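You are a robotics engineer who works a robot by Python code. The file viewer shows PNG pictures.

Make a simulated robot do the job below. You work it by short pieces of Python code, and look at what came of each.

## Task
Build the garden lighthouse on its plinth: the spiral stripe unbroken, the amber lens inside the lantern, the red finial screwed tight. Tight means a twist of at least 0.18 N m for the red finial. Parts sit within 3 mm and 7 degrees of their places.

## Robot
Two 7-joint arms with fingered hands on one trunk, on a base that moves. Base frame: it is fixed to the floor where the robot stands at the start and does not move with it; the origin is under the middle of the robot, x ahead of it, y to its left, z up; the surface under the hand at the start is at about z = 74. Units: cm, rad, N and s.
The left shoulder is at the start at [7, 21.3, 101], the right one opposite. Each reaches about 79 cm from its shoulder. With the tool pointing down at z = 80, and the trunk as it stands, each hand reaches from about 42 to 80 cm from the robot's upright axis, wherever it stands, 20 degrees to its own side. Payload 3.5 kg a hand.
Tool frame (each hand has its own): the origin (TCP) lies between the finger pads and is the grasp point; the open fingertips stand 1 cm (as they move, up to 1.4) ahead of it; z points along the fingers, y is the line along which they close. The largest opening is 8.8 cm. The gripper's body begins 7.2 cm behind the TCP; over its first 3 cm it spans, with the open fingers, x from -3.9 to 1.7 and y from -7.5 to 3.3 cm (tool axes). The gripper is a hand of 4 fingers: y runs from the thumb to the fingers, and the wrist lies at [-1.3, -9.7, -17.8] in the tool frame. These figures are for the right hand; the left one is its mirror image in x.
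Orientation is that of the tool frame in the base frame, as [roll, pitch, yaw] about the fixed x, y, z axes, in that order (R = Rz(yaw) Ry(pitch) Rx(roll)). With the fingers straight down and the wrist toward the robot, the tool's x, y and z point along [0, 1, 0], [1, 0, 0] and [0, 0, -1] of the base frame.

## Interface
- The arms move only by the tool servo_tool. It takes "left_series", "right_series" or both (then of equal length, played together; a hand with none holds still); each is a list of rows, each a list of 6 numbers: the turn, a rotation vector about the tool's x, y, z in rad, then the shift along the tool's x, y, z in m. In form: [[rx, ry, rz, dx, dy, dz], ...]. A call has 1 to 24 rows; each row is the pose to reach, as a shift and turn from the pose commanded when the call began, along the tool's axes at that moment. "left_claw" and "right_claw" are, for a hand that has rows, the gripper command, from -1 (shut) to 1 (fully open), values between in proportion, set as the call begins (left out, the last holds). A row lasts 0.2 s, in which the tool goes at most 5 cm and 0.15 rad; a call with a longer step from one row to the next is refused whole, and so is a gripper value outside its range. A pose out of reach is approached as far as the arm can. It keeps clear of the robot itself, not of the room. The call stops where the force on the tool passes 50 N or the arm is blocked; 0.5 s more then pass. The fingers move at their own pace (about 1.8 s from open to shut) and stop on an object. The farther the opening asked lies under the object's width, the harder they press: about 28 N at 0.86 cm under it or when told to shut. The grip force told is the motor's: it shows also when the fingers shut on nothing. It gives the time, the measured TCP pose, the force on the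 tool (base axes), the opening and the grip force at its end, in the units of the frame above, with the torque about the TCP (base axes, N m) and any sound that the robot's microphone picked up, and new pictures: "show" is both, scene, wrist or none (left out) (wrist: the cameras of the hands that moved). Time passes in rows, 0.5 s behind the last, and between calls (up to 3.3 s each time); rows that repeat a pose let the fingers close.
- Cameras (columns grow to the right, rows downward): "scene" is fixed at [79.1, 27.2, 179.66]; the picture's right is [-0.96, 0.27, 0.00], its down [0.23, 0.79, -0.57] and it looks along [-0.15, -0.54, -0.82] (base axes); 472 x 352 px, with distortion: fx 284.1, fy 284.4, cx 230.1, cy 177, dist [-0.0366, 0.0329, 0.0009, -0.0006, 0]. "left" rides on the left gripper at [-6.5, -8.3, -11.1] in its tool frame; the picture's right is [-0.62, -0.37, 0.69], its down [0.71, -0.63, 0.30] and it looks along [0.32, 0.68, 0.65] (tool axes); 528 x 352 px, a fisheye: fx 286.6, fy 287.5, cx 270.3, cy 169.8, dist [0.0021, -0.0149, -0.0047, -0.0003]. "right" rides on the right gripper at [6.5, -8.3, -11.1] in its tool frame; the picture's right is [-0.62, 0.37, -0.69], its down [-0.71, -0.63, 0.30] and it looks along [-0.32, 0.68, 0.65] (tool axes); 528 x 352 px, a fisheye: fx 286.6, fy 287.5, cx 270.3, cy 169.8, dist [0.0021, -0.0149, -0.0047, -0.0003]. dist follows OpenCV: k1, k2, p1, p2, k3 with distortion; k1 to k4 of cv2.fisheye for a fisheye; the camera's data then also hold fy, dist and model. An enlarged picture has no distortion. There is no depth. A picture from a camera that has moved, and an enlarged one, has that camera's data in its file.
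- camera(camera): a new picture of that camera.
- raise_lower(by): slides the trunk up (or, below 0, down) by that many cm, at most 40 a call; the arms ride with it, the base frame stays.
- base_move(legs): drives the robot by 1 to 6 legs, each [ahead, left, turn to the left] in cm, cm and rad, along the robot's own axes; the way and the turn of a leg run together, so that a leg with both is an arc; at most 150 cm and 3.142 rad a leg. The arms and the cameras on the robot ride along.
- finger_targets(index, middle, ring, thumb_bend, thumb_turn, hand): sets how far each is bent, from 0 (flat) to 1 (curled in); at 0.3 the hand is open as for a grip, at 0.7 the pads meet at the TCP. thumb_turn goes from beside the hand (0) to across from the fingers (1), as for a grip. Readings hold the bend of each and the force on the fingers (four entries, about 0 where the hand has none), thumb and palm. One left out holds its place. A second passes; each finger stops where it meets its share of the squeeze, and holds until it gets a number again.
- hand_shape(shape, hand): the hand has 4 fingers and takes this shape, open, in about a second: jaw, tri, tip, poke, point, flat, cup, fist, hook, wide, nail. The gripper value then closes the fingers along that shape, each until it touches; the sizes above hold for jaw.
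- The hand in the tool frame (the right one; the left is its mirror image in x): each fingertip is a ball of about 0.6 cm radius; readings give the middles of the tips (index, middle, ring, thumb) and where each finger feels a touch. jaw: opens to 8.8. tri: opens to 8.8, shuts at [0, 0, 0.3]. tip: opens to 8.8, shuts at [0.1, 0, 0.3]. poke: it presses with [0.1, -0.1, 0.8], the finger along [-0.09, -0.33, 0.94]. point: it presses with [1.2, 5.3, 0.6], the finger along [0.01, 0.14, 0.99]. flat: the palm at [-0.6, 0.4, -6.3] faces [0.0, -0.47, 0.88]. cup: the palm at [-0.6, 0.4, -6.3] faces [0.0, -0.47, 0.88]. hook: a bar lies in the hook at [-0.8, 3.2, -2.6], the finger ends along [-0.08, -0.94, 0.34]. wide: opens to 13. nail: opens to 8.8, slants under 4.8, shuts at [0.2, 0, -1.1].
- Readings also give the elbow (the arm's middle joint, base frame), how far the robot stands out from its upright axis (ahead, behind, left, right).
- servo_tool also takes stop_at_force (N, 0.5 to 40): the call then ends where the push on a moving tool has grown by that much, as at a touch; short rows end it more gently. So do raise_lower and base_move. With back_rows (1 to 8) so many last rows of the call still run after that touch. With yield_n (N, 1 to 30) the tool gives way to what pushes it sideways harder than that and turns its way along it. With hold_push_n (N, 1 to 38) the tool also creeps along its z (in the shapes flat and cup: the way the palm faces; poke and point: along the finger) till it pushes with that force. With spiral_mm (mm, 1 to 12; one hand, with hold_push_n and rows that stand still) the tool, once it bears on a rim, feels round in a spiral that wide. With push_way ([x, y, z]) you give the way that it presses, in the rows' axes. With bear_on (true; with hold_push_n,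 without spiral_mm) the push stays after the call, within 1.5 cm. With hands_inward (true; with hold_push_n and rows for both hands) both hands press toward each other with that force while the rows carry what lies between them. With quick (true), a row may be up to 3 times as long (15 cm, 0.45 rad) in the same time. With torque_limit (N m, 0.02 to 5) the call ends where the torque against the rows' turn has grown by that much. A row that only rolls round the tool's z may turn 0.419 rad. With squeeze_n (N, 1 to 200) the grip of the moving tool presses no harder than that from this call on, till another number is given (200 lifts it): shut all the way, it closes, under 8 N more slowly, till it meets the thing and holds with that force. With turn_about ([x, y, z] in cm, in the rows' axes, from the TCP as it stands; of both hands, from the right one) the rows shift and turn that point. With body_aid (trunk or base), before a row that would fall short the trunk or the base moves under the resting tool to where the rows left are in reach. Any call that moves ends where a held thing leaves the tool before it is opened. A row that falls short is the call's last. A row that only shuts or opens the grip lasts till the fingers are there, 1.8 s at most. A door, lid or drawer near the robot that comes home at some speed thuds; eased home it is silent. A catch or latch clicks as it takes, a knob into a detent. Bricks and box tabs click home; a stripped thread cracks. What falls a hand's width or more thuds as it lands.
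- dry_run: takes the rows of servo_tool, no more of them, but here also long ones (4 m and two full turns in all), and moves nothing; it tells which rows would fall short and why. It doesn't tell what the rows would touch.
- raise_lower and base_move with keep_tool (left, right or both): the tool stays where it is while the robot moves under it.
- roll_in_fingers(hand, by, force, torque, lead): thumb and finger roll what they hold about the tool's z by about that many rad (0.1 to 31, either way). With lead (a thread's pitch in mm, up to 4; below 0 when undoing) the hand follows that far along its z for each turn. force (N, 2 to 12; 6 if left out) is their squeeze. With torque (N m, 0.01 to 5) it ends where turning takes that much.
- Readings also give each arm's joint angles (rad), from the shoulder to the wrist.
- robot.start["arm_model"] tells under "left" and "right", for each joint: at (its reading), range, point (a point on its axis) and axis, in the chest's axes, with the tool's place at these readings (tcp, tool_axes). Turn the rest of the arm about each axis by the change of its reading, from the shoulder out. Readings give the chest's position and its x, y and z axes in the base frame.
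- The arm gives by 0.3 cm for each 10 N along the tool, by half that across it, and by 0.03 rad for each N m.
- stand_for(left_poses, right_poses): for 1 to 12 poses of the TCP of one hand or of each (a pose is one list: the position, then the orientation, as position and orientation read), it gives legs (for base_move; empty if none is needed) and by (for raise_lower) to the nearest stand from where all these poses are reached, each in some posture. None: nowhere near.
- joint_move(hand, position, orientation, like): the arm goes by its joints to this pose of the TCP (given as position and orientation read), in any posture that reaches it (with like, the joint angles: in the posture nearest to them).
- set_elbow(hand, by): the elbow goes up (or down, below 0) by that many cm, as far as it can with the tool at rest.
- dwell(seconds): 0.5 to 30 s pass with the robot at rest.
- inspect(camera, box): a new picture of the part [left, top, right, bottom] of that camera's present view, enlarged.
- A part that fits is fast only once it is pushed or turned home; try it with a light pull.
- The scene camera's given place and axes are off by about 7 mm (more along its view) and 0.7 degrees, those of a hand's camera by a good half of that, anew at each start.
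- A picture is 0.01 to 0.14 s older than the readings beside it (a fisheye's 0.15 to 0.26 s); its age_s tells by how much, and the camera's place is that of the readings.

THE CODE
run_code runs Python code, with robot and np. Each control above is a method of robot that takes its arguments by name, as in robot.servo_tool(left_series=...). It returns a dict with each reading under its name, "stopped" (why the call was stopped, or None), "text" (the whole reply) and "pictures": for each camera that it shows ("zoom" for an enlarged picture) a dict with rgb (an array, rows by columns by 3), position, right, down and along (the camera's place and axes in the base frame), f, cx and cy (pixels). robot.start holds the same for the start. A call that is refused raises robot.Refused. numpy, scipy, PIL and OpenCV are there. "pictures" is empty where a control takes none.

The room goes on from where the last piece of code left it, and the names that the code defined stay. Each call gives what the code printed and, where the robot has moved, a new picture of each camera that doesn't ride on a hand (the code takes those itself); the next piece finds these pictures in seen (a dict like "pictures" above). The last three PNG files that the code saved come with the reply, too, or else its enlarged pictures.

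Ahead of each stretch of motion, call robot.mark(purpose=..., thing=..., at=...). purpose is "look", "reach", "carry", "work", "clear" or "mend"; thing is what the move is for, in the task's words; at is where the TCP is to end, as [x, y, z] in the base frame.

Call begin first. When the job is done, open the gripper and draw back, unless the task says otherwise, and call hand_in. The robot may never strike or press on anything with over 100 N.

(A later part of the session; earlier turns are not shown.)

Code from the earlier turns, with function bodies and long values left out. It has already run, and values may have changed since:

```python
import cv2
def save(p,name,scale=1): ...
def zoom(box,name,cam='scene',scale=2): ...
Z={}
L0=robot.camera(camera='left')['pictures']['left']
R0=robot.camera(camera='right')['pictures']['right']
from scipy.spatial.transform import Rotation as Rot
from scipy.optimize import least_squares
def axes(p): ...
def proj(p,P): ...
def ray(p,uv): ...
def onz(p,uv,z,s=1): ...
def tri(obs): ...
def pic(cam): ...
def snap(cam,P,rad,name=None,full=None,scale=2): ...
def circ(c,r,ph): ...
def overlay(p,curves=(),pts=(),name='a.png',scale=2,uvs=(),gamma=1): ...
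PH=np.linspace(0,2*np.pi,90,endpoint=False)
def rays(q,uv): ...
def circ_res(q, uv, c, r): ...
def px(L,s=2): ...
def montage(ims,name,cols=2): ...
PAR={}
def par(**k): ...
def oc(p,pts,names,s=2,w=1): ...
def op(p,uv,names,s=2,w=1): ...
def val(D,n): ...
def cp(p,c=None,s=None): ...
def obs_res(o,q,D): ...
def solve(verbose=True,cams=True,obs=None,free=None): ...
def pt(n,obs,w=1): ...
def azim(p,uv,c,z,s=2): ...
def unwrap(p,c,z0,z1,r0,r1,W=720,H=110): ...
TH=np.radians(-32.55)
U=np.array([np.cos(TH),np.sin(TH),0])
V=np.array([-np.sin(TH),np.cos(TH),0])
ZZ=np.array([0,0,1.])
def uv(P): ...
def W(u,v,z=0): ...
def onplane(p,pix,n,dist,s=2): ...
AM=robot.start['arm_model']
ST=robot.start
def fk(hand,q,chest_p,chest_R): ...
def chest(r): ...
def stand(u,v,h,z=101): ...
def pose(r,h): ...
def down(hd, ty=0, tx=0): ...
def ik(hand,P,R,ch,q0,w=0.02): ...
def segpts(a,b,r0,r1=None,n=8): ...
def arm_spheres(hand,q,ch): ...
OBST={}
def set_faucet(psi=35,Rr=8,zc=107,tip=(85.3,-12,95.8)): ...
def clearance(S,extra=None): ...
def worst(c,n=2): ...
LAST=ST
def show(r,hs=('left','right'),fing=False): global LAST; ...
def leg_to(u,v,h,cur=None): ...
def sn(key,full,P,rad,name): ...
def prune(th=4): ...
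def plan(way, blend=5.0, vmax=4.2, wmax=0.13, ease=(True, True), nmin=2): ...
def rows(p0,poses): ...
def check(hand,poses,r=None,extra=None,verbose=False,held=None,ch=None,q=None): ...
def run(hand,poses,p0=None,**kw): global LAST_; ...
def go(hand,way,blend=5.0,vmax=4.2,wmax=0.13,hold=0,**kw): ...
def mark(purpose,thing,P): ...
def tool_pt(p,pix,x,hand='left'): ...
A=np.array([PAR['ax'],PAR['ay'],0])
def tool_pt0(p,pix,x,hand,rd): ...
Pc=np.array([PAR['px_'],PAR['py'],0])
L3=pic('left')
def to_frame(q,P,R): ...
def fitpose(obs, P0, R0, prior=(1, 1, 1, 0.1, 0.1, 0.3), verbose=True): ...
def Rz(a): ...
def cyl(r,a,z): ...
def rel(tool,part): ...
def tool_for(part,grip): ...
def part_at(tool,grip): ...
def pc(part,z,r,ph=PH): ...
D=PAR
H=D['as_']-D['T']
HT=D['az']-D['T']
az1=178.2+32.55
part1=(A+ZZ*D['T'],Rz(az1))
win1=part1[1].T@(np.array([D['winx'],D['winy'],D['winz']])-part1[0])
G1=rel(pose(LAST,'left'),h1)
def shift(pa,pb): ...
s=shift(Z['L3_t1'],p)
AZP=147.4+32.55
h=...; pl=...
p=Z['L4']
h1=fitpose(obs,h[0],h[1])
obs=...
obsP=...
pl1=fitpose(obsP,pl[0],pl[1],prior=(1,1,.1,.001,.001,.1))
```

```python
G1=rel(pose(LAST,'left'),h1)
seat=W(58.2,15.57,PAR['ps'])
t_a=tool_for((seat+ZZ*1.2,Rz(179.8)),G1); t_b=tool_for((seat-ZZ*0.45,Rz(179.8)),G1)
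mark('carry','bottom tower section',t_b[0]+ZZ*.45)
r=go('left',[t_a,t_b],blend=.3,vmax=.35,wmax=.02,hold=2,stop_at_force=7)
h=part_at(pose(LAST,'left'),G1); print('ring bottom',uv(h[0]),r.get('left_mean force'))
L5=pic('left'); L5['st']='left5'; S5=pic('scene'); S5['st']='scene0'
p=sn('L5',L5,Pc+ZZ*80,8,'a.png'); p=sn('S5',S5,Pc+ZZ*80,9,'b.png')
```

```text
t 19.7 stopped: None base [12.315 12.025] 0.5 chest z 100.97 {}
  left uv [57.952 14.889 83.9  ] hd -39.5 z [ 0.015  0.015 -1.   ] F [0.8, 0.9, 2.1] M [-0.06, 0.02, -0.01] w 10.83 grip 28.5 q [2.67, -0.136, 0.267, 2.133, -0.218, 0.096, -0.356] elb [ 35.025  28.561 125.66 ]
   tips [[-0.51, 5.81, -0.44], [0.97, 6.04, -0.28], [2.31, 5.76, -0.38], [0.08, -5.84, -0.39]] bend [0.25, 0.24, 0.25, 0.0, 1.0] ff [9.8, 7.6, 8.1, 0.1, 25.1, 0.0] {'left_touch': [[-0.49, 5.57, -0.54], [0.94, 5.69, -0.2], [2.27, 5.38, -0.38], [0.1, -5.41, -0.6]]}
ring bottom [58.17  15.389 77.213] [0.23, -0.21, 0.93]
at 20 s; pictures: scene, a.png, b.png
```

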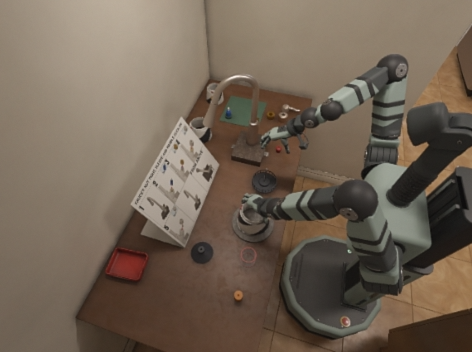

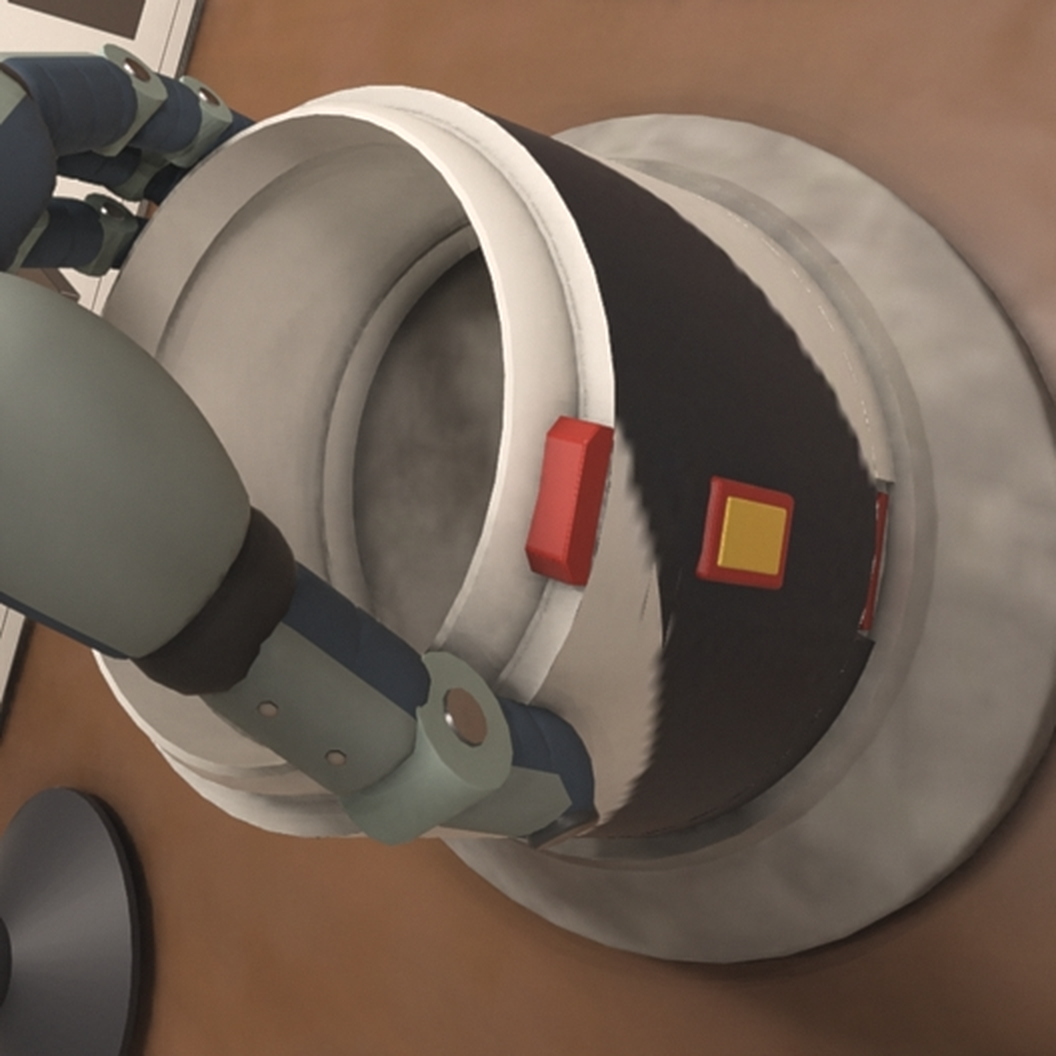

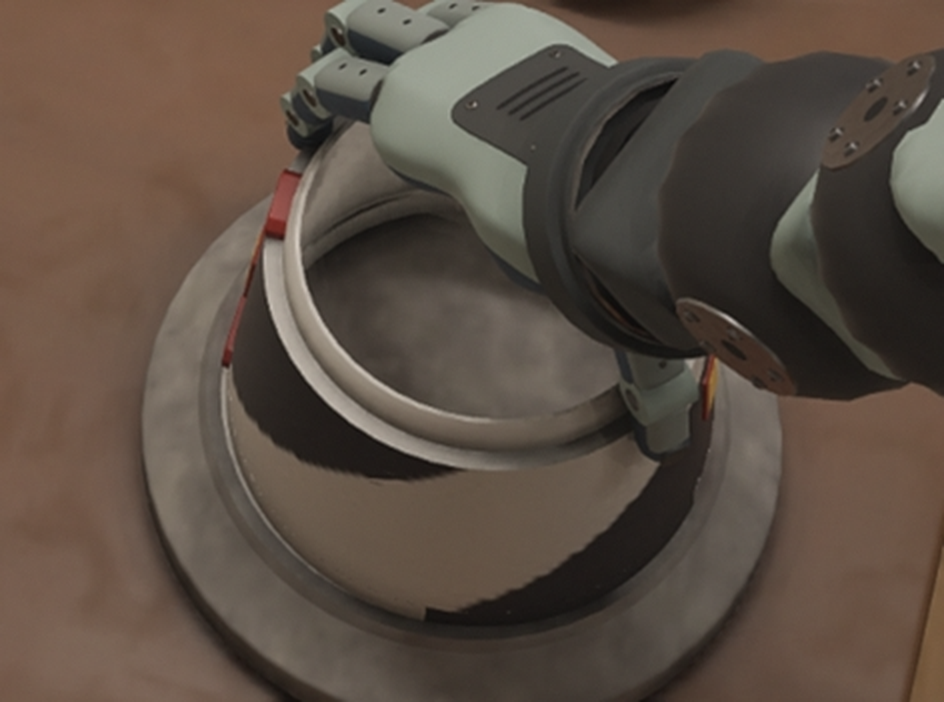

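```python
mark('work','bottom tower section',pose(LAST,'left')[0])
r=robot.servo_tool(left_series=[[0,0,0,0,0,0]]*5,hold_push_n=10); show(r,('left',),True); print(r['text'][:300])
L6=pic('left'); L6['st']='left6'
p=Z['L5']
obs=[('c',p,[(330,114),(410,143),(470,220),(500,320),(503,430),(480,550),(445,635),(240,135),(165,198),(110,295)],(HT,D['ari'])),
('c',p,[(385,86),(470,108),(540,175),(592,280),(614,400),(570,625),(535,700),(200,800),(290,832)],(H,D['aro'])),
('c',p,[(650,835),(750,798),(835,712),(880,410),(840,315),(780,245)],(0,D['aR'])),
('p',p,(753,535),win1),('p',p,(892,481),cyl(D['aR'],11.3,0)),('p',p,(874,642),cyl(D['aR'],-11.3,0))]
h1=fitpose(obs,h[0],h[1])
p=sn('L6',L6,Pc+ZZ*80,8,None)
overlay(p,[pc(h1,H,D['aro']),pc(h1,0,D['aR']),pc(h1,HT,D['ari'])],name='a.png');
```

```text
t 20.9 stopped: None base [12.315 12.025] 0.5 chest z 100.99 {}
  left uv [57.943 14.978 83.79 ] hd -39.4 z [ 0.022  0.012 -1.   ] F [0.2, 1.2, 8.3] M [-0.02, -0.03, 0.05] w 10.83 grip 27.6 q [2.665, -0.138, 0.267, 2.133, -0.218, 0.105, -0.358] elb [ 35.195  28.444 125.69 ]
   tips [[-0.51, 5.81, -0.44], [0.97, 6.04, -0.28], [2.31, 5.76, -0.38], [0.08, -5.84, -0.39]] bend [0.25, 0.24, 0.25, 0.0, 1.0] ff [9.2, 7.6, 7.8, 0.1, 25.0, 0.0] {'left_touch': [[-0.46, 5.46, -0.51], [0.9, 5.58, -0.22], [2.18, 5.49, -0.49], [0.09, -5.34, -0.62]]}
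clock: 20.9
left_position: [56.9, -18.55, 83.79]
left_orientation: [3.132, -0.023, 0.315]
left_contact_force: [0.2, 1.2, 8.3]
left_mean force: [0.57, 0.99, 6.51]
left_moment: [-0.02, -0.03, 0.05]
left_gripper_width: 10.83
left_finger_force: 27.6
left_shape: wide
left_bend: [0.25, 0.24, 0.25, 0.0, 1.
fit [58.16  15.542 77.25 ] axis [-0.004  0.007  1.   ] az -179.9 sd [0.016 0.016 0.023 0.003 0.002 0.005] rms [1.0, 1.4, 0.6, 0.6, 0.3, 0.4]
at 21 s; pictures: scene, a.png
```

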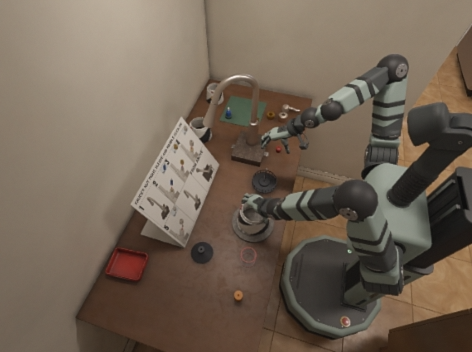

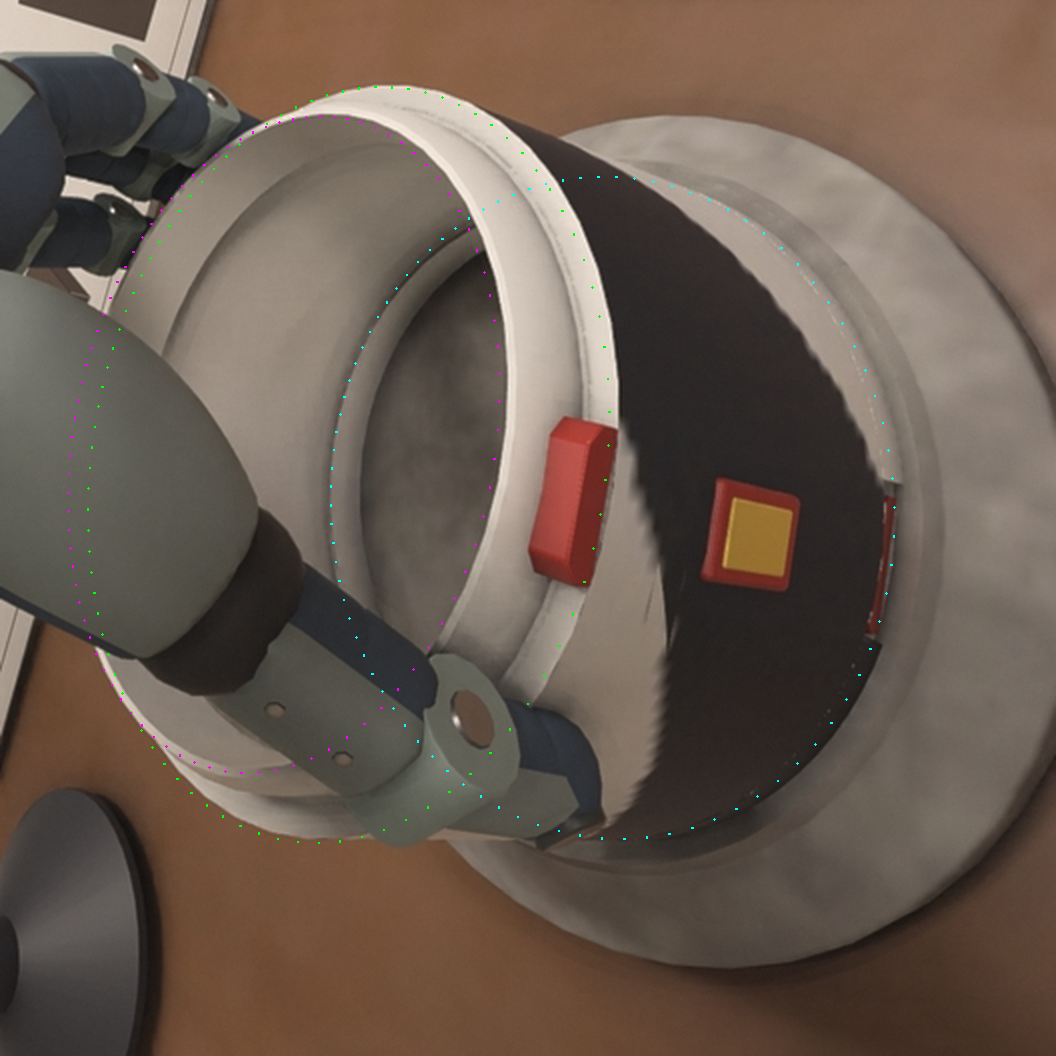

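```python
Gc=np.array([PAR['hx'],PAR['hy'],0])
p=sn('L6_gal',L6,Gc+ZZ*77,6.5,None); overlay(p,name='a.png',gamma=.5); save(L6,'b.png',2)
p=sn('L6_t2',L6,np.array([PAR['bx'],PAR['by'],79]),9,'c.png')
```

```text
at 21 s; pictures: a.png, b.png, c.png
```

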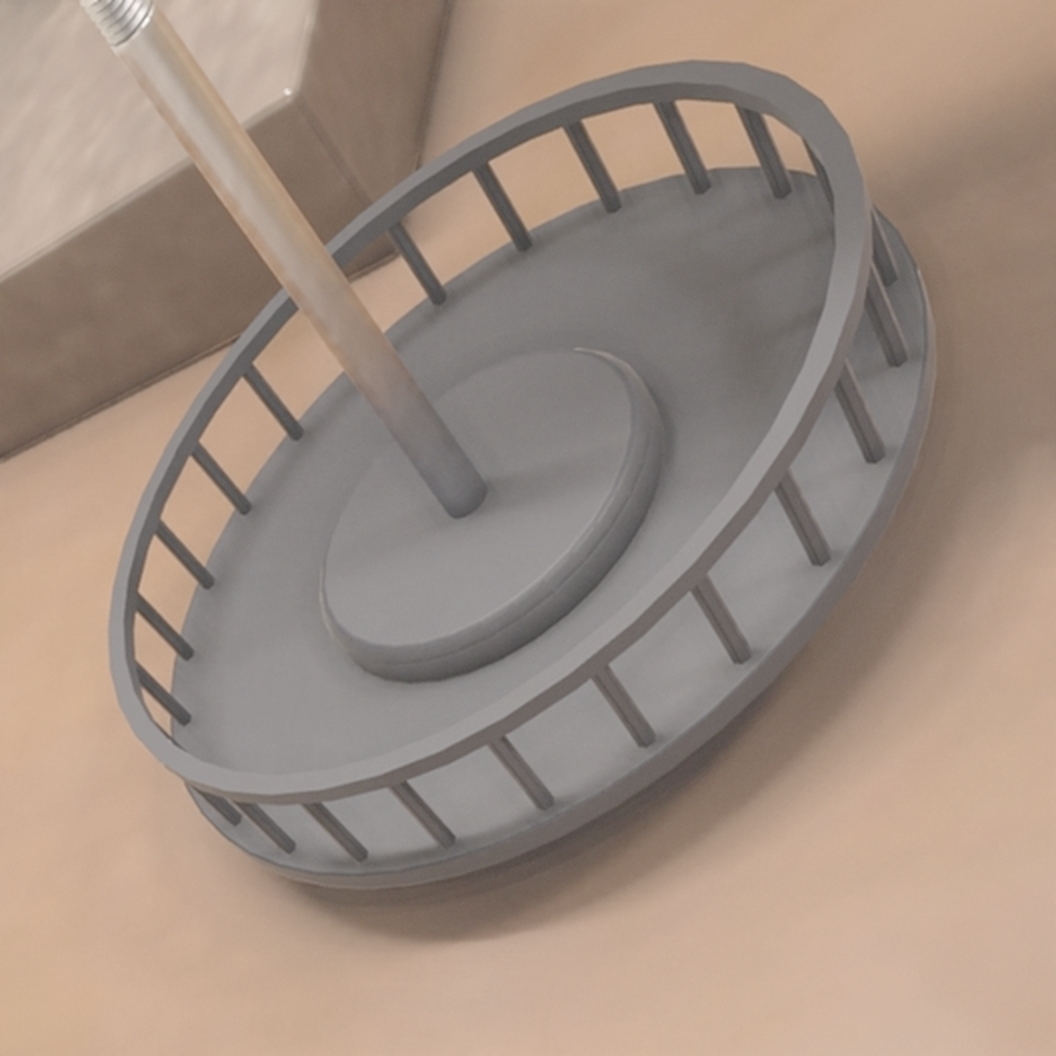

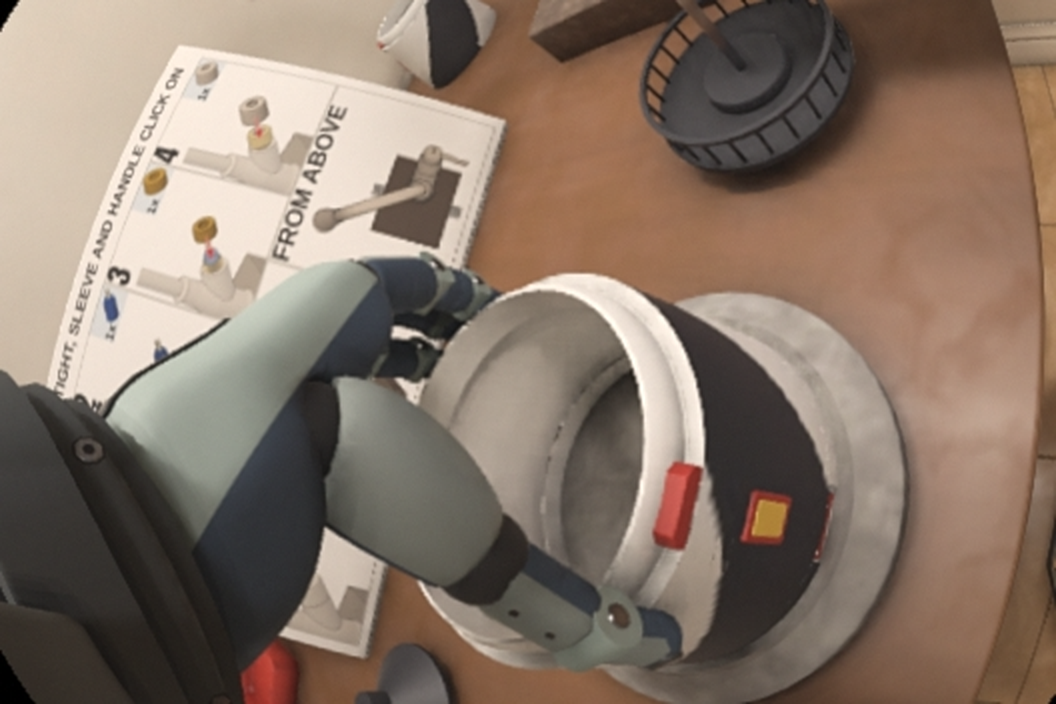

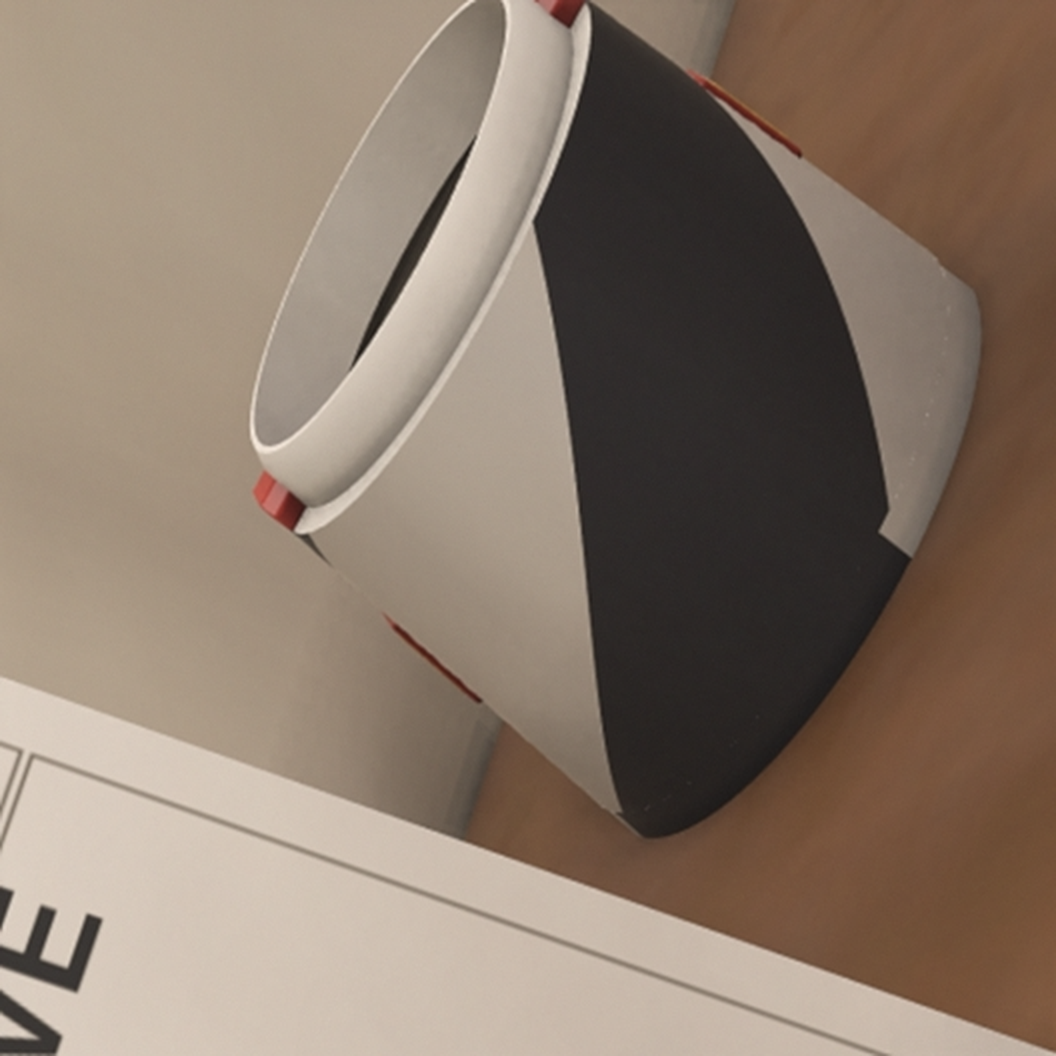

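```python
# shelf under the table: line seen from two cameras
for zs in (15,20,25,30,35,40):
    print(zs,[uv(onz(cp(Z['L_room']),p_,zs,2))[:2] for p_ in [(292,138),(1000,27)]],[uv(onz(cp(R0),p_,zs,2))[:2] for p_ in [(122,170),(150,400),(255,690)]])
oc(Z['L6_t2'],[(640,836),(740,781),(860,641),(950,470),(981,330)],('bx','by','T','bR')); 
oc(Z['L6_t2'],[(315,533),(390,468),(480,325),(560,160),(590,30)],('bx','by','bs','bro'))
oc(Z['L6_t2'],[(270,447),(340,384),(430,245),(495,85),(255,390),(310,220),(400,80)],('bx','by','bz','bri'))
oc(Z['L6_gal'],[(108,640),(150,488),(280,295),(450,150),(690,60),(800,85),(860,180),(840,370),(700,560),(500,725),(290,792),(160,758)],('hx','hy','hz','hro'))
op(Z['L6_gal'],(289,92),('fb1x','fb1y','fb1z'))
p=Z['L4']; oc(p,[(860,365),(884,480),(845,670),(790,750),(700,808)],('px_','py','ps','pro')); oc(p,[(346,470),(365,365),(420,282),(360,580)],('px_','py','ps','pri'))
r=solve(verbose=False); prune(); r=solve()
B=np.array([PAR['bx'],PAR['by'],0]); C=np.array([PAR['cx_'],PAR['cy_'],0]); Pc=np.array([PAR['px_'],PAR['py'],0]); Gc=np.array([PAR['hx'],PAR['hy'],0])
print(uv(B),uv(C),uv(Pc),uv(Gc))
print('t2 key',azim(Z['t2'],(255,313),B,PAR['az']-.35),'t3',azim(Z['t3'],(390,320),C,PAR['az']-.35))
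```

```text
15 [array([53.731, 65.593]), array([53.294, -4.718])] [array([52.619, 67.181]), array([51.837, 26.292]), array([ 51.91 , -21.336])]
20 [array([52.407, 64.009]), array([51.993, -2.631])] [array([51.771, 64.013]), array([51.032, 25.344]), array([ 51.101, -19.698])]
25 [array([51.083, 62.424]), array([50.692, -0.543])] [array([50.923, 60.844]), array([50.226, 24.396]), array([ 50.291, -18.061])]
30 [array([49.76, 60.84]), array([49.391,  1.545])] [array([50.075, 57.676]), array([49.42 , 23.447]), array([ 49.481, -16.423])]
35 [array([48.436, 59.256]), array([48.09 ,  3.633])] [array([49.227, 54.508]), array([48.615, 22.499]), array([ 48.672, -14.786])]
40 [array([47.112, 57.672]), array([46.789,  5.721])] [array([48.379, 51.34 ]), array([47.809, 21.551]), array([ 47.862, -13.149])]
T 74.17±0.11; lx 71.27±0.08; ly 7.35±0.05; lz 77.70±0.11; lr 1.45±0.01; lh 0.38±0.01; gx 64.03±0.07; gy -4.56±0.04; gz 79.59±0.11; gri 2.48±0.01; gro 2.86±0.01; rx 80.05±0.09; ry -11.68±0.06; rz 78.31±0.11; rr 1.19±0.01; rh 0.38±0.02; rR 4.29±0.01; rZ 75.00±0.11; px_ 57.59±0.07; py -18.36±0.05; pz 78.14±0.11; pri 5.48±0.01; pR 8.40±0.02; ax 94.62±0.11; ay 0.03±0.06; az 82.60±0.11; ari 4.72±0.01; aR 6.38±0.02; aro 5.59±0.01; as_ 81.61±0.11; winx 88.62±0.10; winy 0.24±0.06; winz 78.56±0.12; rodx 46.98±0.06; rody -34.87±0.07; rodz 85.97±0.11; fb1x 45.58±0.07; fb1y -44.53±0.09; fb1z 77.84±0.11; fb2x 57.14±0.08; fb2y -51.97±0.11; fb2z 77.84±0.11; bx 67.69±0.09; by -71.60±0.14; bz 82.59±0.11; bri 3.99±0.02; bR 5.62±0.03; bro 4.76±0.02; bs 81.54±0.11; cx_ 54.27±0.11; cy_ -96.20±0.20; cz 82.63±0.11; cri 3.16±0.02; cR 4.82±0.03; cro 3.95±0.03; cs 81.65±0.11; hx 46.98±0.06; hy -34.88±0.07; hz 77.91±0.11; hro 5.34±0.01; hd 76.05±0.12; hb 2.31±0.01; hbz 76.74±0.12; hdR 5.45±0.02; fx 33.98±0.08;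 fy -51.08±0.11; fr0 1.10±0.03; fr1 1.40±0.02; fz1 76.52±0.13; fzt 77.81±0.14; ps 77.23±0.12; pro 6.36±0.01; bc1x 86.09±0.12; bc1y -15.46±0.07; bc1z 74.54±0.13; bc2x 75.94±0.10; bc2y -58.64±0.12; bc2z 100.60±0.11
scene [-3.673  8.98   0.662] [ 0.128  0.426 -0.48 ] sd [1.114 1.378 1.048 0.168 0.137 0.125]
left [-3.579 -4.562 -1.2  ] [-0.036 -0.148 -0.657] sd [1.188 1.145 1.077 0.063 0.052 0.1  ]
right [ 6.953 -2.033 -5.266] [ 0.016  0.083 -0.044] sd [1.415 1.267 1.167 0.075 0.06  0.092]
bad right0 ('bx', 'by', 'bs', 'bro') [ 1.  -3.5 -1.1]
bad scene0 ('hx', 'hy', 'hz', 'hro') [-0.1  2.9 -0.9  3.8 -0. ]
bad right1 ('fx', 'fy', 'fzt') [-4.6  1.4 -0.1]
[ 95.579 -23.932   0.   ] [ 97.501 -51.89    0.   ] [58.42  15.511  0.   ] [58.363 -4.123  0.   ]
t2 key (21.1, 4.49) t3 (60.2, 3.77)
at 21 s; pictures: none, as the robot has not moved
```

```python
OBST['gallery']=segpts(Gc+ZZ*78,Gc+ZZ*86,.4,.4,5)+[(Gc+ZZ*74,5.5)]
HELD=[((5*np.cos(a),5*np.sin(a),z),.8) for a in np.linspace(0,2*np.pi,12,endpoint=False) for z in (0,3,6)]
def sim(st,zt,verbose=False):
    ch=stand(*st,zt); q=np.array(LAST['right_joint angles'])
    P0=ch[0]+ch[1]@np.array([44,-19,-5.2]); cur=(P0,down(st[2]))
    b=uv(B); c=uv(C); pl=uv(Pc)
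    legs=[('to t2',[(W(72,-6,122),down(62)),(W(88,-27,122),down(72)),(W(b[0],b[1]-2,100),down(80)),(W(b[0],b[1],80.5),down(80))],None),
          ('t2 place',[(W(b[0],b[1]-1,100),down(80)),(W(88,-25,128),down(62)),(W(66,2,128),down(38)),(W(pl[0],pl[1],105),down(26.5)),(W(pl[0],pl[1],91),down(26.5))],HELD),
          ('to t3',[(W(pl[0],pl[1],100),down(30)),(W(67,3,123),down(35)),(W(87,-28,123),down(10)),(W(c[0]-2,c[1],100),down(-20)),(W(c[0],c[1],80.5),down(-25))],None),
          ('t3 place',[(W(c[0]-2,c[1],100),down(-20)),(W(87,-28,128),down(10)),(W(66,2,128),down(50)),(W(pl[0],pl[1],110),down(62)),(W(pl[0],pl[1],98.5),down(62))],HELD)]
    for n,way,held in legs:
        ps=plan([cur]+way,12); print(st,zt,n,len(ps),end=' '); q=check('right',ps,ch=ch,q=q,held=held,verbose=verbose); cur=way[-1]
sim((19,-32,58),101); sim((19,-32,58),108); sim((19,-30,62),108)
```

```text
(19, -32, 58) 101 to t2 25 ik err 0.00 q end [ 2.411  1.152  0.054  0.984  0.26  -0.877 -1.605] [(4.7, 'table', 'fing'), (5.4, 'faucet', 'fing'), (6.8, 'back', 'wrist'), (9.1, 'board', 'fing'), (11.2, 'gallery', 'fing')]
(19, -32, 58) 101 t2 place 31 ik err 2.85 q end [ 1.879 -0.308 -1.063  0.035 -1.466 -0.898  2.285] [(0.5, 'table', 'held'), (4.5, 'faucet', 'held'), (5.5, 'back', 'held'), (8.4, 'board', 'fing'), (12.0, 'gallery', 'held')]
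(19, -32, 58) 101 to t3 32 ik err 2.73 q end [ 1.949  0.677 -1.458  1.314 -0.769  0.015  0.895] [(1.4, 'faucet', 'upper'), (1.6, 'back', 'fing'), (4.7, 'table', 'fing'), (11.3, 'rwall', 'fing'), (19.3, 'gallery', 'fore')]
(19, -32, 58) 101 t3 place 32 ik err 0.00 q end [ 2.603 -0.401 -0.226  1.395 -0.46  -0.499  0.471] [(0.5, 'table', 'held'), (1.4, 'faucet', 'upper'), (1.8, 'back', 'fing'), (11.3, 'rwall', 'fing'), (14.8, 'gallery', 'held')]
(19, -32, 58) 108 to t2 23 ik err 0.00 q end [ 2.015  1.228  0.44   0.903  0.301 -0.808 -1.727] [(4.7, 'table', 'fing'), (5.3, 'faucet', 'fing'), (6.8, 'back', 'wrist'), (9.2, 'board', 'fing'), (17.6, 'gallery', 'fing')]
(19, -32, 58) 108 t2 place 31 ik err 0.00 q end [ 2.072 -0.05   0.883  1.217  1.211 -0.078  0.194] [(0.5, 'table', 'held'), (4.5, 'faucet', 'held'), (5.5, 'back', 'held'), (8.4, 'board', 'fing'), (12.0, 'gallery', 'held')]
(19, -32, 58) 108 to t3 32 ik err 4.08 q end [ 1.18   1.782  1.663  1.212  0.923  0.333 -0.701] [(1.1, 'back', 'fing'), (4.7, 'table', 'fing'), (6.6, 'faucet', 'fing'), (6.6, 'rwall', 'upper'), (17.7, 'gallery', 'fing')]
(19, -32, 58) 108 t3 place 32 ik err 50.91 q end [-1.152  2.566  2.566  0.035  1.466 -2.007 -1.768] [(-0.8, 'faucet', 'fore'), (0.5, 'table', 'held'), (1.8, 'back', 'fing'), (6.6, 'rwall', 'upper'), (9.5, 'board', 'fing')]
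(19, -30, 62) 108 to t2 24 ik err 1.69 q end [ 2.265  1.37   0.277  0.915  0.453 -0.811 -1.896] [(4.7, 'table', 'fing'), (6.1, 'faucet', 'fing'), (6.8, 'back', 'wrist'), (9.1, 'board', 'fing'), (17.9, 'gallery', 'fing')]
(19, -30, 62) 108 t2 place 31 ik err 0.00 q end [ 2.162  0.086  0.827  1.471  1.189 -0.048  0.33 ] [(0.5, 'table', 'held'), (4.5, 'faucet', 'held'), (5.5, 'back', 'held'), (8.4, 'board', 'fing'), (12.0, 'gallery', 'held')]
(19, -30, 62) 108 to t3 32 ik err 4.60 q end [ 2.395  2.055  1.285  1.101  1.093  0.823 -1.365] [(-0.7, 'back', 'fing'), (4.7, 'table', 'fing'), (7.8, 'faucet', 'fing'), (10.6, 'rwall', 'fore'), (17.7, 'gallery', 'fing')]
(19, -30, 62) 108 t3 place 32 ik err 45.24 q end [-1.152  2.566  2.566  0.035  1.466 -2.007 -1.753] [(-2.7, 'faucet', 'fore'), (0.5, 'table', 'held'), (1.8, 'back', 'fing'), (3.9, 'board', 'fing'), (9.6, 'rwall', 'fore')]
at 21 s; pictures: none, as the robot has not moved
```

```python
SB=(19,-36,55); SP=(12,0,10); SA=(12.3,12,0.5)
def onrobot(st,x,y,z,hrel,ty=0,tx=0):
    c,Rr=stand(*st,0); return W(st[0],st[1],0)+Rr@np.array([x,y,z]),down(st[2]+hrel,ty,tx)
def campic(hand,P,R):
    s=1 if hand=='right' else -1; q=dict(L0); q['position']=P+R@np.array([6.5*s,-8.3,-11.1]); Rl=pose(ST,hand)[1]; src=L0 if hand=='left' else R0
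    for k in('right','down','along'): q[k]=R@Rl.T@np.asarray(src[k])
    return q
qL=np.array(LAST['left_joint angles']); qR=np.array(LAST['right_joint angles'])
for park in [(44,32,90,-65,0,-15),(46,28,90,-50,0,-20),(46,28,90,-55,0,-20),(45,30,91,-50,0,-25)]:
    q,e=ik('left',*onrobot(SA,*park),stand(*SA),qL)
    cb=campic('left',*onrobot(SB,*park)); cP=campic('left',*onrobot(SP,*park))
    print(park,q,round(e,2),'elb',uv(fk('left',q,*stand(*SA))[2][3]),'gal@B',proj(cb,Gc+ZZ*75),'tower@P',proj(cP,[Pc+ZZ*z for z in (85,92,100,110)]).round().tolist(),uv(onrobot(SP,*park)[0]))
def arc(s0,s1,n=10):
    l=leg_to(*s1,cur=(*W(s0[0],s0[1])[:2],TH+np.radians(s0[2]))); out=[]
    for t in np.linspace(0,1,n):
        th=l[2]*t; Vm=np.array([[np.sin(th),-(1-np.cos(th))],[1-np.cos(th),np.sin(th)]])/th if abs(th)>1e-6 else np.eye(2)
        d=Vm@np.array(l[:2])*t; a=np.radians(s0[2]); d=np.array([[np.cos(a),-np.sin(a)],[np.sin(a),np.cos(a)]])@d
        out.append((s0[0]+d[0],s0[1]+d[1],s0[2]+np.degrees(th)))
    return out
for carry in [(30,-48,95,-25),(33,-50,95,-15)]:
    ps=plan([pose(LAST,'right'),onrobot(SA,*carry)]); qc=check('right',ps)
    for s0 in (SA,SP):
        print(' drive',[(np.round(s,0).tolist(),uv(onrobot(s,*carry)[0])[:2].round().tolist(),worst(clearance(arm_spheres('right',qc,stand(*s))),2)) for s in arc(s0,SB,5)])
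    b=uv(B); c=uv(C); pl=uv(Pc)
    way=[(W(b[0]-2,b[1]-4,91),down(78)),(W(b[0],b[1],88),down(80)),(W(b[0],b[1],80.5),down(80))]
    ps=plan([onrobot(SB,*carry)]+way,5); print('t2',len(ps)); q2=check('right',ps,ch=stand(*SB),q=qc)
    way=[(W(c[0],c[1],91),down(-25)),(W(c[0],c[1],80.5),down(-25))]
    ps=plan([onrobot(SB,*carry)]+way,5); print('t3',len(ps)); q3=check('right',ps,ch=stand(*SB),q=qc)
    for hd,z in((26.4,91),(62,98.5)):
        ps=plan([onrobot(SP,*carry),(W(53,-20,z+6),down(10)),(W(pl[0],pl[1],z+6),down(hd)),(W(pl[0],pl[1],z),down(hd))],[15,4]); print('place',len(ps)); check('right',ps,ch=stand(*SP),q=qc,held=HELD)
```

```text
(44, 32, 90, -65, 0, -15) [ 2.772  0.648 -0.511  1.791 -0.817 -0.782 -1.275] 0.0 elb [ 29.518  52.317 121.277] gal@B [[339.312  48.234]] tower@P [[303.0, 73.0], [261.0, 39.0], [207.0, 2.0], [140.0, -39.0]] [49.775 39.154 90.   ]
(46, 28, 90, -50, 0, -20) [ 2.824  0.6   -0.488  2.01  -0.733 -0.412 -1.213] 0.0 elb [ 28.769  51.137 122.673] gal@B [[408.293  31.391]] tower@P [[361.0, 62.0], [314.0, 19.0], [250.0, -30.0], [171.0, -78.0]] [52.439 35.562 90.   ]
(46, 28, 90, -55, 0, -20) [ 2.789  0.62  -0.464  1.947 -0.764 -0.504 -1.23 ] 0.0 elb [ 29.439  51.578 121.986] gal@B [[392.765  41.79 ]] tower@P [[349.0, 71.0], [302.0, 30.0], [240.0, -17.0], [163.0, -64.0]] [52.439 35.562 90.   ]
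(45, 30, 91, -50, 0, -25) [ 2.872  0.668 -0.587  1.992 -0.826 -0.465 -1.242] 0.0 elb [ 27.181  52.891 121.781] gal@B [[420.905  45.001]] tower@P [[374.0, 72.0], [330.0, 31.0], [273.0, -14.0], [200.0, -61.0]] [51.107 37.358 91.   ]
ik err 11.35 q end [ 2.967  0.958  0.327  1.82   1.466 -0.21  -0.678] [(7.7, 'faucet', 'fing'), (9.9, 'gallery', 'fing'), (15.4, 'table', 'fing'), (23.7, 'board', 'fing'), (27.9, 'rwall', 'upper')]
 drive [([12.0, 12.0, 0.0], [43.0, -36.0], [(11.7, 'faucet', 'fing'), (15.5, 'table', 'fing')]), ([10.0, -0.0, 14.0], [50.0, -39.0], [(6.8, 'faucet', 'fing'), (15.5, 'table', 'fing')]), ([10.0, -13.0, 28.0], [59.0, -41.0], [(4.9, 'faucet', 'fing'), (15.5, 'table', 'fing')]), ([13.0, -25.0, 41.0], [67.0, -41.0], [(0.8, 'faucet', 'cam'), (13.3, 'rwall', 'fore')]), ([19.0, -36.0, 55.0], [76.0, -39.0], [(-1.1, 'faucet', 'cam'), (12.2, 'rwall', 'upper')])]
 drive [([12.0, 0.0, 10.0], [50.0, -42.0], [(10.1, 'faucet', 'fing'), (15.5, 'table', 'fing')]), ([11.0, -9.0, 21.0], [56.0, -43.0], [(6.9, 'faucet', 'cam'), (15.5, 'table', 'fing')]), ([12.0, -19.0, 32.0], [63.0, -43.0], [(3.5, 'faucet', 'cam'), (13.8, 'rwall', 'fore')]), ([15.0, -28.0, 44.0], [69.0, -42.0], [(0.5, 'faucet', 'cam'), (12.2, 'rwall', 'fore')]), ([19.0, -36.0, 55.0], [76.0, -39.0], [(-1.1, 'faucet', 'cam'), (12.2, 'rwall', 'upper')])]
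t2 12
ik err 10.89 q end [ 1.993  1.059  0.723  0.785  0.674 -0.819 -1.881] [(1.0, 'faucet', 'cam'), (4.7, 'table', 'fing'), (6.8, 'back', 'wrist'), (6.8, 'rwall', 'fore'), (10.7, 'board', 'fing')]
t3 12
ik err 11.31 q end [ 2.592  1.682  0.891  1.166  1.369  0.709 -0.849] [(0.8, 'faucet', 'cam'), (1.0, 'back', 'fing'), (4.7, 'table', 'fing'), (4.9, 'rwall', 'upper'), (20.7, 'board', 'fing')]
place 18
ik err 11.16 q end [ 2.364 -0.015  1.135  1.715  0.945 -0.081 -0.068] [(3.0, 'faucet', 'fing'), (3.9, 'gallery', 'held'), (9.6, 'table', 'held'), (18.6, 'rwall', 'fore'), (18.7, 'board', 'held')]
place 18
ik err 11.26 q end [ 2.361  0.193  1.216  1.591  0.752 -0.39  -0.787] [(3.1, 'faucet', 'fing'), (11.3, 'gallery', 'held'), (14.1, 'table', 'held'), (19.8, 'rwall', 'upper'), (22.3, 'board', 'held')]
ik err 9.28 q end [ 2.967  1.116  0.407  1.506  1.466 -0.294 -1.192] [(5.9, 'faucet', 'fing'), (9.9, 'gallery', 'fing'), (16.6, 'table', 'fing'), (23.5, 'board', 'fing'), (25.8, 'rwall', 'fing')]
 drive [([12.0, 12.0, 0.0], [46.0, -38.0], [(11.2, 'faucet', 'fing'), (16.8, 'table', 'fing')]), ([10.0, -0.0, 14.0], [54.0, -41.0], [(7.5, 'faucet', 'fing'), (16.8, 'table', 'fing')]), ([10.0, -13.0, 28.0], [62.0, -42.0], [(7.4, 'faucet', 'fing'), (14.4, 'rwall', 'fore')]), ([13.0, -25.0, 41.0], [71.0, -41.0], [(5.2, 'faucet', 'cam'), (11.0, 'rwall', 'fore')]), ([19.0, -36.0, 55.0], [79.0, -38.0], [(5.4, 'faucet', 'cam'), (10.2, 'rwall', 'upper')])]
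 drive [([12.0, 0.0, 10.0], [53.0, -44.0], [(11.3, 'faucet', 'fing'), (16.8, 'table', 'fing')]), ([11.0, -9.0, 21.0], [60.0, -44.0], [(9.7, 'faucet', 'fing'), (14.4, 'rwall', 'fore')]), ([12.0, -19.0, 32.0], [67.0, -43.0], [(7.8, 'faucet', 'cam'), (11.3, 'rwall', 'upper')]), ([15.0, -28.0, 44.0], [73.0, -41.0], [(5.8, 'faucet', 'cam'), (9.9, 'rwall', 'upper')]), ([19.0, -36.0, 55.0], [79.0, -38.0], [(5.4, 'faucet', 'cam'), (10.2, 'rwall', 'upper')])]
t2 11
ik err 8.57 q end [ 1.989  1.059  0.73   0.782  0.681 -0.818 -1.887] [(4.7, 'table', 'fing'), (6.6, 'faucet', 'cam'), (6.8, 'back', 'wrist'), (6.8, 'rwall', 'upper'), (10.7, 'board', 'fing')]
t3 13
ik err 9.33 q end [ 2.551  1.677  0.921  1.167  1.365  0.7   -0.842] [(1.0, 'back', 'fing'), (4.7, 'table', 'fing'), (4.9, 'rwall', 'fore'), (6.8, 'faucet', 'cam'), (19.5, 'board', 'fing')]
place 18
ik err 9.31 q end [ 2.367 -0.016  1.132  1.715  0.942 -0.083 -0.067] [(2.3, 'faucet', 'fing'), (3.8, 'gallery', 'held'), (9.6, 'table', 'held'), (17.9, 'rwall', 'fore'), (18.7, 'board', 'held')]
place 18
ik err 9.36 q end [ 2.362  0.193  1.215  1.591  0.751 -0.391 -0.787] [(2.3, 'faucet', 'fing'), (11.3, 'gallery', 'held'), (14.1, 'table', 'held'), (19.0, 'rwall', 'upper'), (22.3, 'board', 'held')]
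at 21 s; pictures: none, as the robot has not moved
```

```python
def seq(hand,poses,ch,q,held=None):
    best={}; em=0; qs=[]
    for p,R in poses:
        q,e=ik(hand,p,R,ch,q); em=max(em,e); S=arm_spheres(hand,q,ch); qs.append(q)
        if held: S['held']=[(p+R@np.array(a),b) for a,b in held]
        for k,v in clearance(S).items():
            if k!='table' and (k not in best or v[0]<best[k][0]): best[k]=v
    return q,round(em,2),worst(best,3)
b=uv(B); c=uv(C); pl=uv(Pc)
for SBx,zt,carry in [((19,-33,30),101,(48,-33,92,-5)),((19,-33,30),107,(46,-33,92,-5)),((19,-35,35),107,(48,-35,92,-10)),((19,-30,25),107,(47,-33,92,0)),((19,-33,30),107,(52,-35,92,-5))]:
    print('==',SBx,zt,carry,'hand at',uv(onrobot(SBx,*carry)[0]))
    q0,_,_=seq('right',plan([(pose(LAST,'right')[0]+ZZ*(zt-101),pose(LAST,'right')[1]),onrobot(SA,*carry)]),stand(*SA,zt),qR)
    q,e,w=seq('right',[onrobot(SBx,*carry)],stand(*SBx,zt),q0); print(' carry',q,e,w,uv(fk('right',q,*stand(*SBx,zt))[2][3]))
    way=[(W(b[0]-4,b[1]-6,91),down(23)),(W(b[0],b[1],88),down(23)),(W(b[0],b[1],80.5),down(23))]
    print(' t2',*seq('right',plan([onrobot(SBx,*carry)]+way,5),stand(*SBx,zt),q))
    way=[(W(c[0],c[1],91),down(-10)),(W(c[0],c[1],80.5),down(-10))]
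    print(' t3',*seq('right',plan([onrobot(SBx,*carry)]+way,5),stand(*SBx,zt),q))
```

```text
== (19, -33, 30) 101 (48, -33, 92, -5) hand at [ 77.069 -37.579  92.   ]
 carry [ 2.943  0.776  0.223  2.068  0.72  -0.094 -0.511] 0.0 [(1.5, 'rwall', 'upper'), (8.2, 'faucet', 'cam'), (21.2, 'back', 'fing')] [ 51.929 -61.989 121.585]
 t2 [ 1.959  0.328  0.42   0.92   0.419 -0.338 -0.481] 0.0 [(2.5, 'rwall', 'fore'), (2.6, 'back', 'fing'), (4.1, 'faucet', 'cam')]
 t3 [ 2.187  0.753  0.208  1.123  0.562 -0.179 -0.383] 0.0 [(0.9, 'back', 'fing'), (1.6, 'rwall', 'fore'), (8.5, 'faucet', 'cam')]
== (19, -33, 30) 107 (46, -33, 92, -5) hand at [ 75.337 -38.579  92.   ]
 carry [ 2.884  0.863  0.157  2.193  0.676  0.108 -0.521] 0.0 [(0.2, 'rwall', 'upper'), (9.3, 'faucet', 'fing'), (22.9, 'back', 'fing')] [ 53.52  -63.282 125.215]
 t2 [ 1.822  0.328  0.438  0.869  0.365 -0.266 -0.478] 0.0 [(1.1, 'rwall', 'upper'), (2.6, 'back', 'fing'), (4.1, 'faucet', 'cam')]
 t3 [ 2.022  0.77   0.255  1.088  0.478 -0.107 -0.352] 0.0 [(0.3, 'rwall', 'fore'), (0.9, 'back', 'fing'), (9.6, 'faucet', 'cam')]
== (19, -35, 35) 107 (48, -35, 92, -10) hand at [ 78.394 -36.139  92.   ]
 carry [ 2.822  0.829  0.163  2.096  0.671  0.093 -0.477] 0.0 [(2.7, 'rwall', 'fore'), (6.6, 'faucet', 'cam'), (19.9, 'back', 'fing')] [ 56.736 -60.814 125.424]
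 t2 [ 1.871  0.415  0.406  0.962  0.372 -0.214 -0.452] 0.0 [(2.6, 'back', 'fing'), (3.6, 'rwall', 'fore'), (4.1, 'faucet', 'cam')]
 t3 [ 2.119  0.862  0.184  1.18   0.5   -0.051 -0.343] 0.0 [(0.9, 'back', 'fing'), (2.4, 'rwall', 'fore'), (7.1, 'faucet', 'cam')]
== (19, -30, 25) 107 (47, -33, 92, 0) hand at [ 75.543 -40.045  92.   ]
 carry [ 2.864  0.883  0.158  2.14   0.628  0.06  -0.642] 0.0 [(0.1, 'rwall', 'fore'), (10.7, 'faucet', 'fing'), (22.7, 'back', 'fing')] [ 51.135 -63.424 124.623]
 t2 [ 1.783  0.262  0.46   0.79   0.348 -0.315 -0.517] 0.0 [(1.1, 'rwall', 'fore'), (2.6, 'back', 'fing'), (4.1, 'faucet', 'cam')]
 t3 [ 1.933  0.69   0.308  0.969  0.449 -0.179 -0.382] 0.0 [(0.3, 'rwall', 'fore'), (0.9, 'back', 'fing'), (11.0, 'faucet', 'cam')]
== (19, -33, 30) 107 (52, -35, 92, -5) hand at [ 81.533 -37.311  92.   ]
 carry [ 2.691  0.787  0.214  1.924  0.574  0.003 -0.59 ] 0.0 [(3.7, 'rwall', 'fore'), (8.0, 'faucet', 'cam'), (16.8, 'back', 'fing')] [ 56.213 -59.805 124.985]
 t2 [ 1.823  0.326  0.432  0.87   0.36  -0.267 -0.473] 0.0 [(2.6, 'back', 'fing'), (4.1, 'faucet', 'cam'), (4.8, 'rwall', 'upper')]
 t3 [ 2.023  0.767  0.249  1.089  0.474 -0.108 -0.347] 0.0 [(0.9, 'back', 'fing'), (3.7, 'rwall', 'fore'), (8.7, 'faucet', 'cam')]
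at 21 s; pictures: none, as the robot has not moved
```

```python
def ik_up(hand,P,R,ch,q0,pref=None):
    # posture with the highest elbow (or nearest to a wished elbow place)
    rg=np.array(AM[hand]['range']); lo,hi=rg[:,0]+.08,rg[:,1]-.08
    def f(q):
        p,Rt,J=fk(hand,q,*ch); tgt=(J[1]+J[5])/2+ZZ*40 if pref is None else pref
        return np.concatenate([p-P,20*Rot.from_matrix(Rt@R.T).as_rotvec(),.01*(J[3]-tgt)])
    r=least_squares(f,np.clip(q0,lo+1e-3,hi-1e-3),bounds=(lo,hi)); return r.x,np.linalg.norm(r.fun[:6])
SB=(19,-35,30); SM=(8,-18,5); SP=(11,12,0); zt=107; CARRY=(45,-30,96,-5); PARK=(44,32,102,-65,0,-15)
qc,e=ik_up('right',*onrobot(SA,*CARRY),stand(*SA,zt),qR); print(qc,e,uv(fk('right',qc,*stand(*SA,zt))[2][3]))
print('joint path',[(uv(fk('right',qR+(qc-qR)*t,*stand(*SA,zt))[0]).round(1).tolist(),worst(clearance(arm_spheres('right',qR+(qc-qR)*t,stand(*SA,zt))),1)) for t in np.linspace(0,1,5)])
for s0,s1 in((SA,SM),(SM,SB),(SM,SP)):
    for s in arc(s0,s1,5):
        S=arm_spheres('right',qc,stand(*s,zt)); P_,R_=onrobot(s,*CARRY); S['held']=[(P_+R_@np.array(a),b_) for a,b_ in HELD]
        print(np.round(s,0),uv(P_)[:2].round(),worst(clearance(S),3),'left',uv(onrobot(s,*PARK)[0]).round())
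way=[(W(b[0]-6,b[1]-8,92),down(23)),(W(b[0],b[1],88),down(23)),(W(b[0],b[1],80.5),down(23))]
print(' t2',*seq('right',plan([onrobot(SB,*CARRY)]+way,5),stand(*SB,zt),qc))
way=[(W(c[0],c[1],91),down(-10)),(W(c[0],c[1],80.5),down(-10))]
print(' t3',*seq('right',plan([onrobot(SB,*CARRY)]+way,5),stand(*SB,zt),qc))
for hd,z in((-30.6,91),(77,98.5)):
    ps=plan([onrobot(SP,*CARRY),(W(pl[0],pl[1],z+5),down(hd)),(W(pl[0],pl[1],z),down(hd))],4); q,e,w=seq('right',ps,stand(*SP,zt),qc,HELD); print('place',q,e,w,uv(fk('right',q,*stand(*SP,zt))[2][3]))
```

```text
[ 2.887  0.916  0.427  2.237  0.932  0.038 -0.416] 0.010863419252541077 [ 27.023 -31.909 124.698]
joint path [([56.7, -6.6, 102.0], [(13.4, 'faucet', 'fing')]), ([57.4, -9.4, 101.2], [(10.4, 'faucet', 'fing')]), ([57.8, -12.2, 99.9], [(7.6, 'faucet', 'fing')]), ([57.9, -15.0, 98.1], [(5.0, 'faucet', 'fing')]), ([57.6, -17.6, 96.0], [(3.2, 'faucet', 'fing')])]
[12. 12.  0.] [ 58. -18.] [(3.2, 'faucet', 'fing'), (8.2, 'gallery', 'held'), (14.6, 'table', 'held')] left [ 56.  44. 102.]
[11.  5.  2.] [ 57. -24.] [(2.7, 'faucet', 'fing'), (14.4, 'gallery', 'held'), (14.6, 'table', 'held')] left [ 54.  38. 102.]
[10. -3.  3.] [ 56. -31.] [(5.1, 'faucet', 'held'), (14.6, 'table', 'held'), (17.2, 'rwall', 'upper')] left [ 52.  31. 102.]
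[  9. -10.   4.] [ 56. -37.] [(7.6, 'faucet', 'held'), (10.1, 'rwall', 'fore'), (14.6, 'table', 'held')] left [ 51.  24. 102.]
[  8. -18.   5.] [ 55. -44.] [(2.9, 'rwall', 'fore'), (12.3, 'faucet', 'held'), (14.6, 'table', 'held')] left [ 49.  18. 102.]
[  8. -18.   5.] [ 55. -44.] [(2.9, 'rwall', 'fore'), (12.3, 'faucet', 'held'), (14.6, 'table', 'held')] left [ 49.  18. 102.]
[ 10. -23.  11.] [ 60. -43.] [(0.4, 'rwall', 'upper'), (8.9, 'faucet', 'held'), (14.6, 'table', 'held')] left [ 47.  17. 102.]
[ 13. -27.  18.] [ 65. -42.] [(-1.3, 'rwall', 'upper'), (5.8, 'faucet', 'held'), (14.6, 'table', 'held')] left [ 45.  17. 102.]
[ 16. -31.  24.] [ 69. -41.] [(-2.3, 'rwall', 'upper'), (3.5, 'faucet', 'held'), (14.6, 'table', 'held')] left [ 43.  16. 102.]
[ 19. -35.  30.] [ 73. -38.] [(-2.5, 'rwall', 'upper'), (2.1, 'faucet', 'held'), (14.6, 'table', 'held')] left [ 41.  15. 102.]
[  8. -18.   5.] [ 55. -44.] [(2.9, 'rwall', 'fore'), (12.3, 'faucet', 'held'), (14.6, 'table', 'held')] left [ 49.  18. 102.]
[  9. -10.   4.] [ 55. -37.] [(8.0, 'faucet', 'held'), (10.0, 'rwall', 'upper'), (14.6, 'table', 'held')] left [ 50.  24. 102.]
[ 9. -3.  2.] [ 55. -31.] [(6.0, 'faucet', 'held'), (14.6, 'table', 'held'), (17.2, 'rwall', 'fore')] left [ 52.  31. 102.]
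[10.  5.  1.] [ 56. -24.] [(3.9, 'faucet', 'fing'), (14.6, 'table', 'held'), (14.9, 'gallery', 'held')] left [ 53.  37. 102.]
[11. 12. -0.] [ 56. -18.] [(4.2, 'faucet', 'fing'), (8.7, 'gallery', 'held'), (14.6, 'table', 'held')] left [ 55.  44. 102.]
 t2 [ 1.764  0.294  0.548  0.765  0.454 -0.278 -0.552] 0.0 [(-1.7, 'rwall', 'upper'), (2.6, 'back', 'fing'), (4.1, 'faucet', 'cam')]
 t3 [ 1.981  0.779  0.4    1.075  0.577 -0.062 -0.408] 0.0 [(-2.5, 'rwall', 'upper'), (0.9, 'back', 'fing'), (10.2, 'faucet', 'cam')]
place [ 2.405 -0.367  0.931  1.62   1.128 -0.325  0.777] 0.0 [(2.8, 'gallery', 'held'), (4.8, 'faucet', 'fing'), (18.7, 'board', 'held')] [ 37.253   3.403 125.693]
place [ 2.363  0.274  0.897  1.693  0.286 -0.547 -1.103] 0.0 [(4.8, 'faucet', 'fing'), (4.9, 'gallery', 'held'), (22.4, 'board', 'held')] [ 39.689 -15.163 126.476]
at 21 s; pictures: none, as the robot has not moved
```

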